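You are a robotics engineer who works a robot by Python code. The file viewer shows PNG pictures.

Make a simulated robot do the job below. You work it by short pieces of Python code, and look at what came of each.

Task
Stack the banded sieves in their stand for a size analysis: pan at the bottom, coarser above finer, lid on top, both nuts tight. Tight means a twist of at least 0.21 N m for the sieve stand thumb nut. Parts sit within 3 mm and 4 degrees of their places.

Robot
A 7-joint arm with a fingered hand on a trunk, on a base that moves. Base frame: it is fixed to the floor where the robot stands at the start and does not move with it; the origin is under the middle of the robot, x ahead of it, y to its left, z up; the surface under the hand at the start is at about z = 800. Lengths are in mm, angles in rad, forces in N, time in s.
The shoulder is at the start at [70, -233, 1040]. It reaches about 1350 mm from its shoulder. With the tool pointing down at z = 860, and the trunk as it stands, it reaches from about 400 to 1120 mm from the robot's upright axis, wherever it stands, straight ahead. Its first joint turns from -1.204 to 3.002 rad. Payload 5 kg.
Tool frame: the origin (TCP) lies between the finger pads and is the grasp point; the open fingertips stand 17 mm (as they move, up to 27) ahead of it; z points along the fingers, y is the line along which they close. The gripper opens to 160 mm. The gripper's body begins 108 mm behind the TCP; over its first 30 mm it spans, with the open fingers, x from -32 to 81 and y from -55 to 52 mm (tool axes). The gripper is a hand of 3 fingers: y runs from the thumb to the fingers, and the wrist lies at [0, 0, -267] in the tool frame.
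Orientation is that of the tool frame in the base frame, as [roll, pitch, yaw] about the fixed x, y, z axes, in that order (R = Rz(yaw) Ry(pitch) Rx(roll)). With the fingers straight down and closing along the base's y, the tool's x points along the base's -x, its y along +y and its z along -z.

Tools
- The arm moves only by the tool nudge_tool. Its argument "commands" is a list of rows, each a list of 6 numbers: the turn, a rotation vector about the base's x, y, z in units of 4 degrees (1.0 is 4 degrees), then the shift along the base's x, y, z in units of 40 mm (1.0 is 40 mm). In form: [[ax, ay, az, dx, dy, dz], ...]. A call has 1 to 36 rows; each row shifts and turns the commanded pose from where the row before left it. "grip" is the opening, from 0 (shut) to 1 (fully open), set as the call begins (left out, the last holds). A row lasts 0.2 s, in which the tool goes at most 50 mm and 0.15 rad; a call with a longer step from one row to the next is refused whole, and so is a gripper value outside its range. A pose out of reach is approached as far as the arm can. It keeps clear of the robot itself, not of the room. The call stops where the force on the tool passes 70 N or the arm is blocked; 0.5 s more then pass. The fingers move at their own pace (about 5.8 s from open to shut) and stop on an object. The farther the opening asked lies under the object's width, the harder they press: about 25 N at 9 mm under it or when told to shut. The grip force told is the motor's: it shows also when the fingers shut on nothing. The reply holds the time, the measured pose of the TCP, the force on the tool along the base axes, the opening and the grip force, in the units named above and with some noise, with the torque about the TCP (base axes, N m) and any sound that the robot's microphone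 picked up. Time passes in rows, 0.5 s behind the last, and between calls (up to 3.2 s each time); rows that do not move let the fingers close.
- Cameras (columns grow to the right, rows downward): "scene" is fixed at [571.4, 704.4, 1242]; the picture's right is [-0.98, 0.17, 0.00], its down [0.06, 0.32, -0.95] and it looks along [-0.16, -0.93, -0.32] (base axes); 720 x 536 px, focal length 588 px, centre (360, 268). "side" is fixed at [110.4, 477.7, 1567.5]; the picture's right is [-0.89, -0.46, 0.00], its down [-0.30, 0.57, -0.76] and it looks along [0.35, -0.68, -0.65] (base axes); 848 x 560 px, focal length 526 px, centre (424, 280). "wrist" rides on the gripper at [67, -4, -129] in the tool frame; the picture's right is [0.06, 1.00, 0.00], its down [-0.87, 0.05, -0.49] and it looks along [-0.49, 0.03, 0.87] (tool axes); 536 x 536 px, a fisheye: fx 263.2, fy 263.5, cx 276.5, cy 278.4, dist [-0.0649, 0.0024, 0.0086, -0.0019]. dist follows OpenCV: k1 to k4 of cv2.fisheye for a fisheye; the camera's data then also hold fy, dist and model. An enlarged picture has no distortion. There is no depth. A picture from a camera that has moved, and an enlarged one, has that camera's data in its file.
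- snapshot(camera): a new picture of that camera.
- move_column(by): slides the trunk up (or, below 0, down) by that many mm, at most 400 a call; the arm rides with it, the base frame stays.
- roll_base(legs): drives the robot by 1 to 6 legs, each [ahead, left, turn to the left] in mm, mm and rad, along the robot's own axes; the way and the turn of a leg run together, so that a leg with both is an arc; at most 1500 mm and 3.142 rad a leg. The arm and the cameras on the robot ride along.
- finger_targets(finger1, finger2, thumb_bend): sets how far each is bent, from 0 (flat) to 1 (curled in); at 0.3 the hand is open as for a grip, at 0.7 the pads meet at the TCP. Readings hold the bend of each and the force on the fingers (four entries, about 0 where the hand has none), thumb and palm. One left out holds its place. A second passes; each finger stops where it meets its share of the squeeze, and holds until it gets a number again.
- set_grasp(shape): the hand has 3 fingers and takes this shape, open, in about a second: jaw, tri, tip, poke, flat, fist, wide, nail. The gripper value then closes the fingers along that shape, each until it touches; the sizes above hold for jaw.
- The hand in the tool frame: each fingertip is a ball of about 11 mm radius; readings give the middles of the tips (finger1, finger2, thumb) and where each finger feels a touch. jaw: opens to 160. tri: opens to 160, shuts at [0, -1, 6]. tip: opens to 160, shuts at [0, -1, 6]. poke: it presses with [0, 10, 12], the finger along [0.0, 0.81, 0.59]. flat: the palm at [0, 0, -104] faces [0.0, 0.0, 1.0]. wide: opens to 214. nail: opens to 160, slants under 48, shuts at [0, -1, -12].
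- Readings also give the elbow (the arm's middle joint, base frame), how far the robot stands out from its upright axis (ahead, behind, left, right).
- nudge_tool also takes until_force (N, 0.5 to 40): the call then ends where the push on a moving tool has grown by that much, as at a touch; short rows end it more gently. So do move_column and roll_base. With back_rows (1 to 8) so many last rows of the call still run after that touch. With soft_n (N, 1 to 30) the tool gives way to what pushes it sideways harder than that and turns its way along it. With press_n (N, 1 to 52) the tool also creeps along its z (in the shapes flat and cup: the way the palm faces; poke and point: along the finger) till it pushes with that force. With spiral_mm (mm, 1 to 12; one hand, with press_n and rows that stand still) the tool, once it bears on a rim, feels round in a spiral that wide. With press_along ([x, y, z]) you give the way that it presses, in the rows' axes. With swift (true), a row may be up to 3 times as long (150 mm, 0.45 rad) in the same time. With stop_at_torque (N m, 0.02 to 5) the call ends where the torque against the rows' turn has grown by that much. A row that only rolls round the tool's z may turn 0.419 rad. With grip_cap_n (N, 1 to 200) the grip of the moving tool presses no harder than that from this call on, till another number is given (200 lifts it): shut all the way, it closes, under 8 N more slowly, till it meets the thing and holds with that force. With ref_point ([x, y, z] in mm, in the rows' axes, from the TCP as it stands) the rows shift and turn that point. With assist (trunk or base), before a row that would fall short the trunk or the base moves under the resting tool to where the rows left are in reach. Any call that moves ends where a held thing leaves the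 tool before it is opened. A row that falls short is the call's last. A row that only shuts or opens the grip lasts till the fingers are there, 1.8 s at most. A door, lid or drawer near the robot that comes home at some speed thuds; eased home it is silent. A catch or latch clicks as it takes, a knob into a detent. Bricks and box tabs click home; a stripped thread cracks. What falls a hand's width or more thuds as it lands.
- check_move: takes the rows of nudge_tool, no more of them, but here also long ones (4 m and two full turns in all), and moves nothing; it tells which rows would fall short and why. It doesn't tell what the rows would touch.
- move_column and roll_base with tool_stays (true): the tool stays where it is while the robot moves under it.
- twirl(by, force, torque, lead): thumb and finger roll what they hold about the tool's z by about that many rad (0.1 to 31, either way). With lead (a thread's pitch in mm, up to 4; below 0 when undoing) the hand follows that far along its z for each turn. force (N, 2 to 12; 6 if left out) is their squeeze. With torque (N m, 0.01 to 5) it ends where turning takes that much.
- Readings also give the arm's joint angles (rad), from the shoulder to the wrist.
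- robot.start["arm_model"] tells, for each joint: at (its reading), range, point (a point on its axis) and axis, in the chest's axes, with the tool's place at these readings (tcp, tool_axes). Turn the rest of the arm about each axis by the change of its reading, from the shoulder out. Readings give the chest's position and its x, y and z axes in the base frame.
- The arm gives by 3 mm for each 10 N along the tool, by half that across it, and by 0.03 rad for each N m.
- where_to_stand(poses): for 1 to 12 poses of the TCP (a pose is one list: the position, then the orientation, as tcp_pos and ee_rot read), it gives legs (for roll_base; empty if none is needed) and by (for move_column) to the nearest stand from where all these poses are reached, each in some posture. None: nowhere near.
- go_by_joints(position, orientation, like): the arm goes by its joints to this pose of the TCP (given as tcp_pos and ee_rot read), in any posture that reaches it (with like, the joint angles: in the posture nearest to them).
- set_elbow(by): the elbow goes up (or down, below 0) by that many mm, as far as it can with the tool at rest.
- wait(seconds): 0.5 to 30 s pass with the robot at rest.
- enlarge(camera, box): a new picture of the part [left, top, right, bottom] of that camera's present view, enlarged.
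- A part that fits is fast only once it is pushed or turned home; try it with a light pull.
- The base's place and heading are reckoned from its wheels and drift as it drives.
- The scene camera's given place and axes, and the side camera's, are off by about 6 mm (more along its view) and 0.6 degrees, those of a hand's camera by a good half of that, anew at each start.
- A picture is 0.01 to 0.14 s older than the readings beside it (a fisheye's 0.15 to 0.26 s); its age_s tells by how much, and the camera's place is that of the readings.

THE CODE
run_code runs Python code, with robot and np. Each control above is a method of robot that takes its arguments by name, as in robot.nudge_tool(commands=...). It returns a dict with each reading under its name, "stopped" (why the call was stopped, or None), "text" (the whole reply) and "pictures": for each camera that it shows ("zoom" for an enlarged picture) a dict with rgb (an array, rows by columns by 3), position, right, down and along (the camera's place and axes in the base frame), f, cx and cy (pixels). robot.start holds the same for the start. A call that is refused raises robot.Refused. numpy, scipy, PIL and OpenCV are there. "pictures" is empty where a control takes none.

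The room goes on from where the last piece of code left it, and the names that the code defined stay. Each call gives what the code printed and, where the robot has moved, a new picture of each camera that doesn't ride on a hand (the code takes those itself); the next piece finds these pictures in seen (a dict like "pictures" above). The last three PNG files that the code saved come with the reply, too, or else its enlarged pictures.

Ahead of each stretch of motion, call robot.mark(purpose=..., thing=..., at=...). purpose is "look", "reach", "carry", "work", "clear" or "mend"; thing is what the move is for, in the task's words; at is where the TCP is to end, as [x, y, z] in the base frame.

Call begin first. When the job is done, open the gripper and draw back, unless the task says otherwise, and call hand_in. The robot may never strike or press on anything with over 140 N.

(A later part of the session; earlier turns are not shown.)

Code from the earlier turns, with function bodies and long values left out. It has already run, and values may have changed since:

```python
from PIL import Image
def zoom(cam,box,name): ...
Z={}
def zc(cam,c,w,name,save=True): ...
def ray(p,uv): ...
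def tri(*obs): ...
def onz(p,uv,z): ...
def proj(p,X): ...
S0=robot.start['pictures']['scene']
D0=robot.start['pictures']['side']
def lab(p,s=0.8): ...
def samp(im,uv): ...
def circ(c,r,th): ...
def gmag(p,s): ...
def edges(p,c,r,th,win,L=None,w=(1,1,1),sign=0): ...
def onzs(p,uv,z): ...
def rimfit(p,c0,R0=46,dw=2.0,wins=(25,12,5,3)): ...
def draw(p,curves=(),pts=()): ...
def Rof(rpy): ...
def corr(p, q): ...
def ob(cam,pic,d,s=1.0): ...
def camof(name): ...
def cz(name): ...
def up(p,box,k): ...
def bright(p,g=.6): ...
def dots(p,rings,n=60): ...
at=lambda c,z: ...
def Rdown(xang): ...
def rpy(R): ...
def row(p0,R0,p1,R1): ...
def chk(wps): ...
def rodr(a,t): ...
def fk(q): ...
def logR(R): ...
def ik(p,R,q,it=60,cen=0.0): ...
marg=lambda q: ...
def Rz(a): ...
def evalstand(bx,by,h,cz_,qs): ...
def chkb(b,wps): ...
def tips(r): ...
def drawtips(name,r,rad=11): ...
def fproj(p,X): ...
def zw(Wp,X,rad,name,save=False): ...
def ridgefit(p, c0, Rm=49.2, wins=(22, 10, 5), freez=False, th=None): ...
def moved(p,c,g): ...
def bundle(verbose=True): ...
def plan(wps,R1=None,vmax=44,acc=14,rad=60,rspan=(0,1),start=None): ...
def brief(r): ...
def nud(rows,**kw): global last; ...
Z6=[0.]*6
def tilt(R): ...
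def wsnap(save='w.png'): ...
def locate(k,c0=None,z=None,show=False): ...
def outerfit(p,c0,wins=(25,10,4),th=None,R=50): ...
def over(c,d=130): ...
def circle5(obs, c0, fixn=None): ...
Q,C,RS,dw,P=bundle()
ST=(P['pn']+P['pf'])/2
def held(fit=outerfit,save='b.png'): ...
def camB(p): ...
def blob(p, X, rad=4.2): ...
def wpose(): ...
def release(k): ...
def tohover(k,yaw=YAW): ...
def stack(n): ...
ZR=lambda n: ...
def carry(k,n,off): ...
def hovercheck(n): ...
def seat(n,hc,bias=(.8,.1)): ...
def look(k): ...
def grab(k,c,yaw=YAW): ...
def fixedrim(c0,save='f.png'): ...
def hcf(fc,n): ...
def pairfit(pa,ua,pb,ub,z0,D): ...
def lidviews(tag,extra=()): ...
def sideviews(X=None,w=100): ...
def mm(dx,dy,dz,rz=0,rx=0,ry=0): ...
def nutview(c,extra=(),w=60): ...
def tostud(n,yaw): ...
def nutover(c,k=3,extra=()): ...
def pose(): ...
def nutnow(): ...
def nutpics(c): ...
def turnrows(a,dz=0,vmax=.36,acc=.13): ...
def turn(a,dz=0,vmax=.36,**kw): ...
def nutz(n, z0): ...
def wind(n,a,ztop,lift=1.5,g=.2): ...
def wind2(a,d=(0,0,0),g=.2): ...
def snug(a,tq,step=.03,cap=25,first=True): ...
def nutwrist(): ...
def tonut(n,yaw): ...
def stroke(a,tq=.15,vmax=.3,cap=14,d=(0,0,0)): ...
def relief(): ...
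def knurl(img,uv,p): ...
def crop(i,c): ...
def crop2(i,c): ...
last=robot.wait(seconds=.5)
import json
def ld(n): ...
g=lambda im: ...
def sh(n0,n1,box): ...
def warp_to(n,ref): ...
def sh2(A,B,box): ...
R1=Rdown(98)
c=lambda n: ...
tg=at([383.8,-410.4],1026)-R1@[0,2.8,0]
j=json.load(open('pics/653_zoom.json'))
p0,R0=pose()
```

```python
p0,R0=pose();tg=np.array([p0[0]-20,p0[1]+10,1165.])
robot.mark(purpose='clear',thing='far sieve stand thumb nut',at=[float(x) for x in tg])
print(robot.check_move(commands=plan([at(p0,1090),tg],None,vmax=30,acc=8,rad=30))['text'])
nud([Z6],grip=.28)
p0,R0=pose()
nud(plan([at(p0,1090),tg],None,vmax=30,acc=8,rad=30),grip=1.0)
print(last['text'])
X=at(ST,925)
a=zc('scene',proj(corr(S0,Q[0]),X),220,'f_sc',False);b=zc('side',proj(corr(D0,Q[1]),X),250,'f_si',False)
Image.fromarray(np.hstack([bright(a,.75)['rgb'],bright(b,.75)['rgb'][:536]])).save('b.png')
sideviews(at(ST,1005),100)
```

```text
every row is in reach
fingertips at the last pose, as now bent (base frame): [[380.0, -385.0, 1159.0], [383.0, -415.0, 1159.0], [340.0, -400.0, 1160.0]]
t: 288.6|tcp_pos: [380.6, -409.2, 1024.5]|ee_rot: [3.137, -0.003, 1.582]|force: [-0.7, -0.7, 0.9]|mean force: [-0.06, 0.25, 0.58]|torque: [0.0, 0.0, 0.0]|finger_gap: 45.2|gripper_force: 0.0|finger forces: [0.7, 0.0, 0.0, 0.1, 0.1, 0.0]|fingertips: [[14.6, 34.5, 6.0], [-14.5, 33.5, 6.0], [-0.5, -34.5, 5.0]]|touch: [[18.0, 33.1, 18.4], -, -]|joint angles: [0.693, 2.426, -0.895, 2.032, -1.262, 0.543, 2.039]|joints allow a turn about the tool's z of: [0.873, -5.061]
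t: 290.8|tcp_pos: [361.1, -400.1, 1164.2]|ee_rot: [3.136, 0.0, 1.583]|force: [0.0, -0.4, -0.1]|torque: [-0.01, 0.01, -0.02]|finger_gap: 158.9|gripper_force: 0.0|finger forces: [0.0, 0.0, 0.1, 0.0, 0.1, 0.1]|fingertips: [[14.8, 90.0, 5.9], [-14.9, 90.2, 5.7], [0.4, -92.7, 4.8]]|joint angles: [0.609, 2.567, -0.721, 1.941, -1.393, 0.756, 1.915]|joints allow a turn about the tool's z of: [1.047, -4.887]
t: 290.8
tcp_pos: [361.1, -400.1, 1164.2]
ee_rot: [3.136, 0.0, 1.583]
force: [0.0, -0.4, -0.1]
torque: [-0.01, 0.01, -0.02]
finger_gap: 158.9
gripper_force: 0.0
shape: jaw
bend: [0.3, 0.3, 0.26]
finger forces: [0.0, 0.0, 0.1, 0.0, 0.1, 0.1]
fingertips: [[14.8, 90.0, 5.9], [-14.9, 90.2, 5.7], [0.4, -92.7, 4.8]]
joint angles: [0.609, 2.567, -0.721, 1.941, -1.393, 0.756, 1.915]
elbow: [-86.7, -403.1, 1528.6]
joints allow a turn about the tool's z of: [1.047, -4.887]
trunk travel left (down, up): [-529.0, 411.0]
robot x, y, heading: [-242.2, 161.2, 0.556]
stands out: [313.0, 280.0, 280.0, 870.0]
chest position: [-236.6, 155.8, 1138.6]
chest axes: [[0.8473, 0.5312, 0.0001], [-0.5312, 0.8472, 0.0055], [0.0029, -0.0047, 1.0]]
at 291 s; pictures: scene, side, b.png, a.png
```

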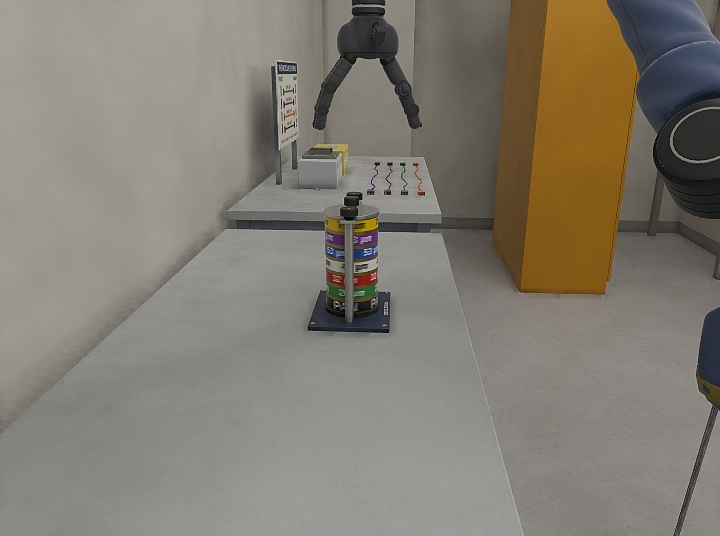

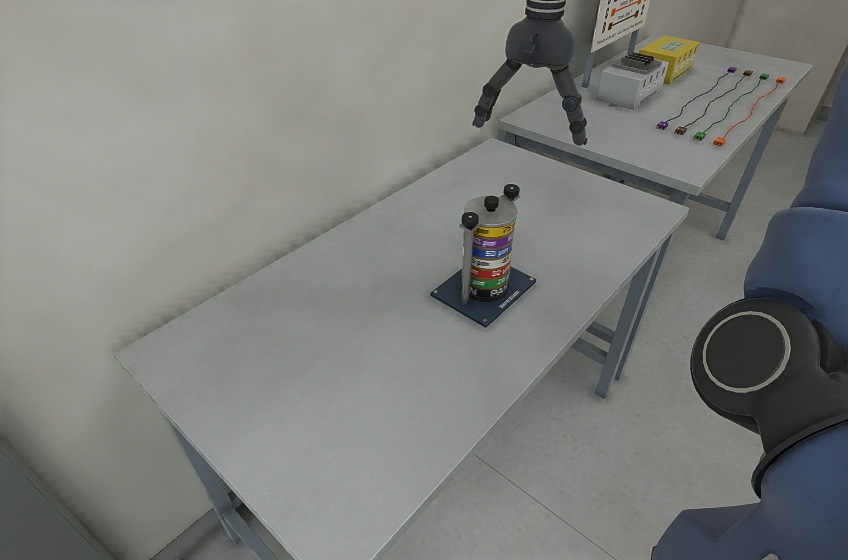

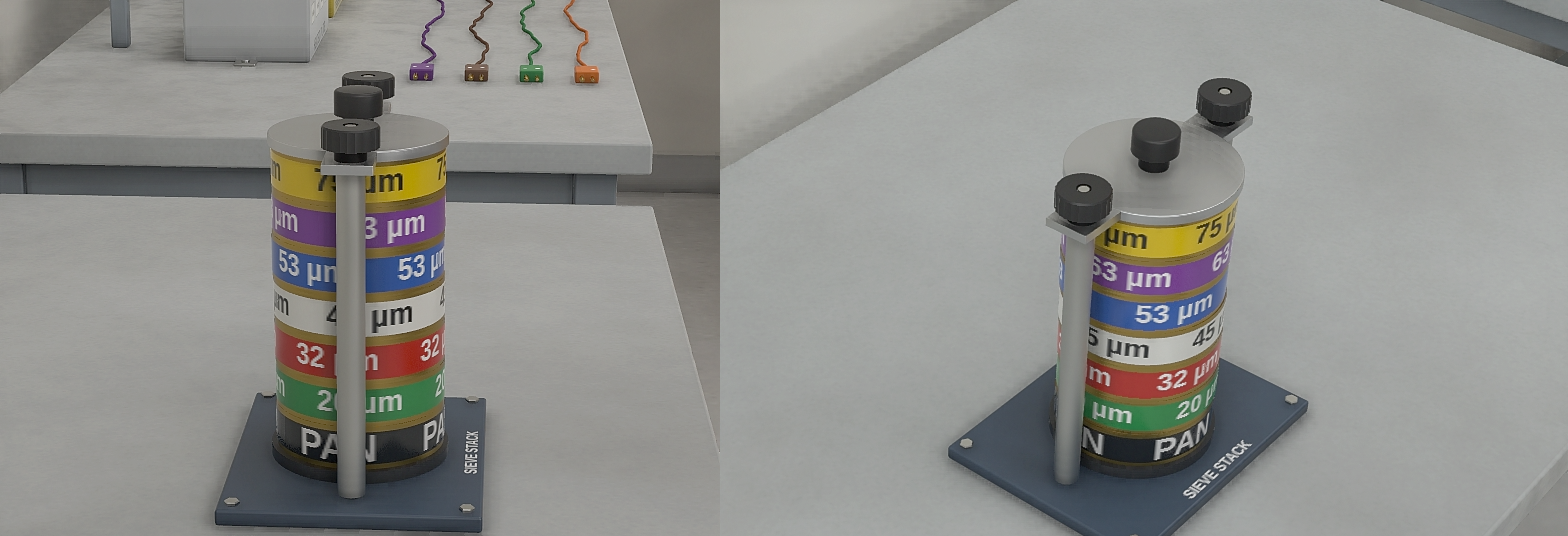

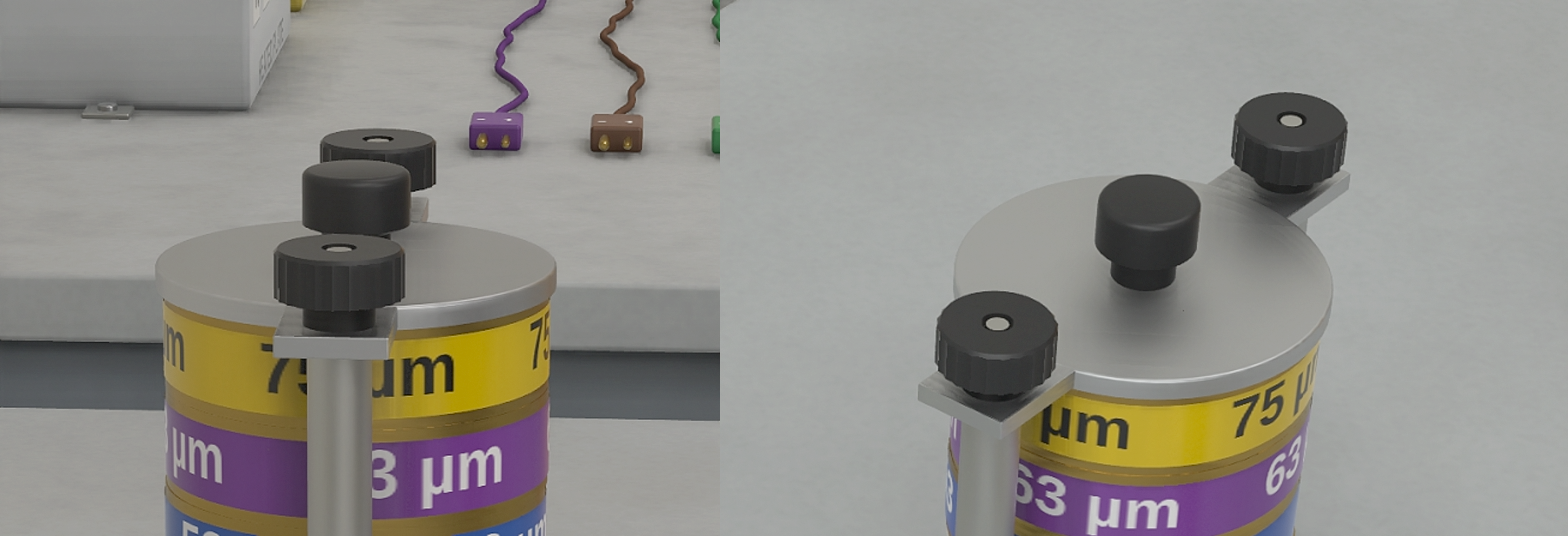

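Request:
hand_in()

```text
Handed in.
```

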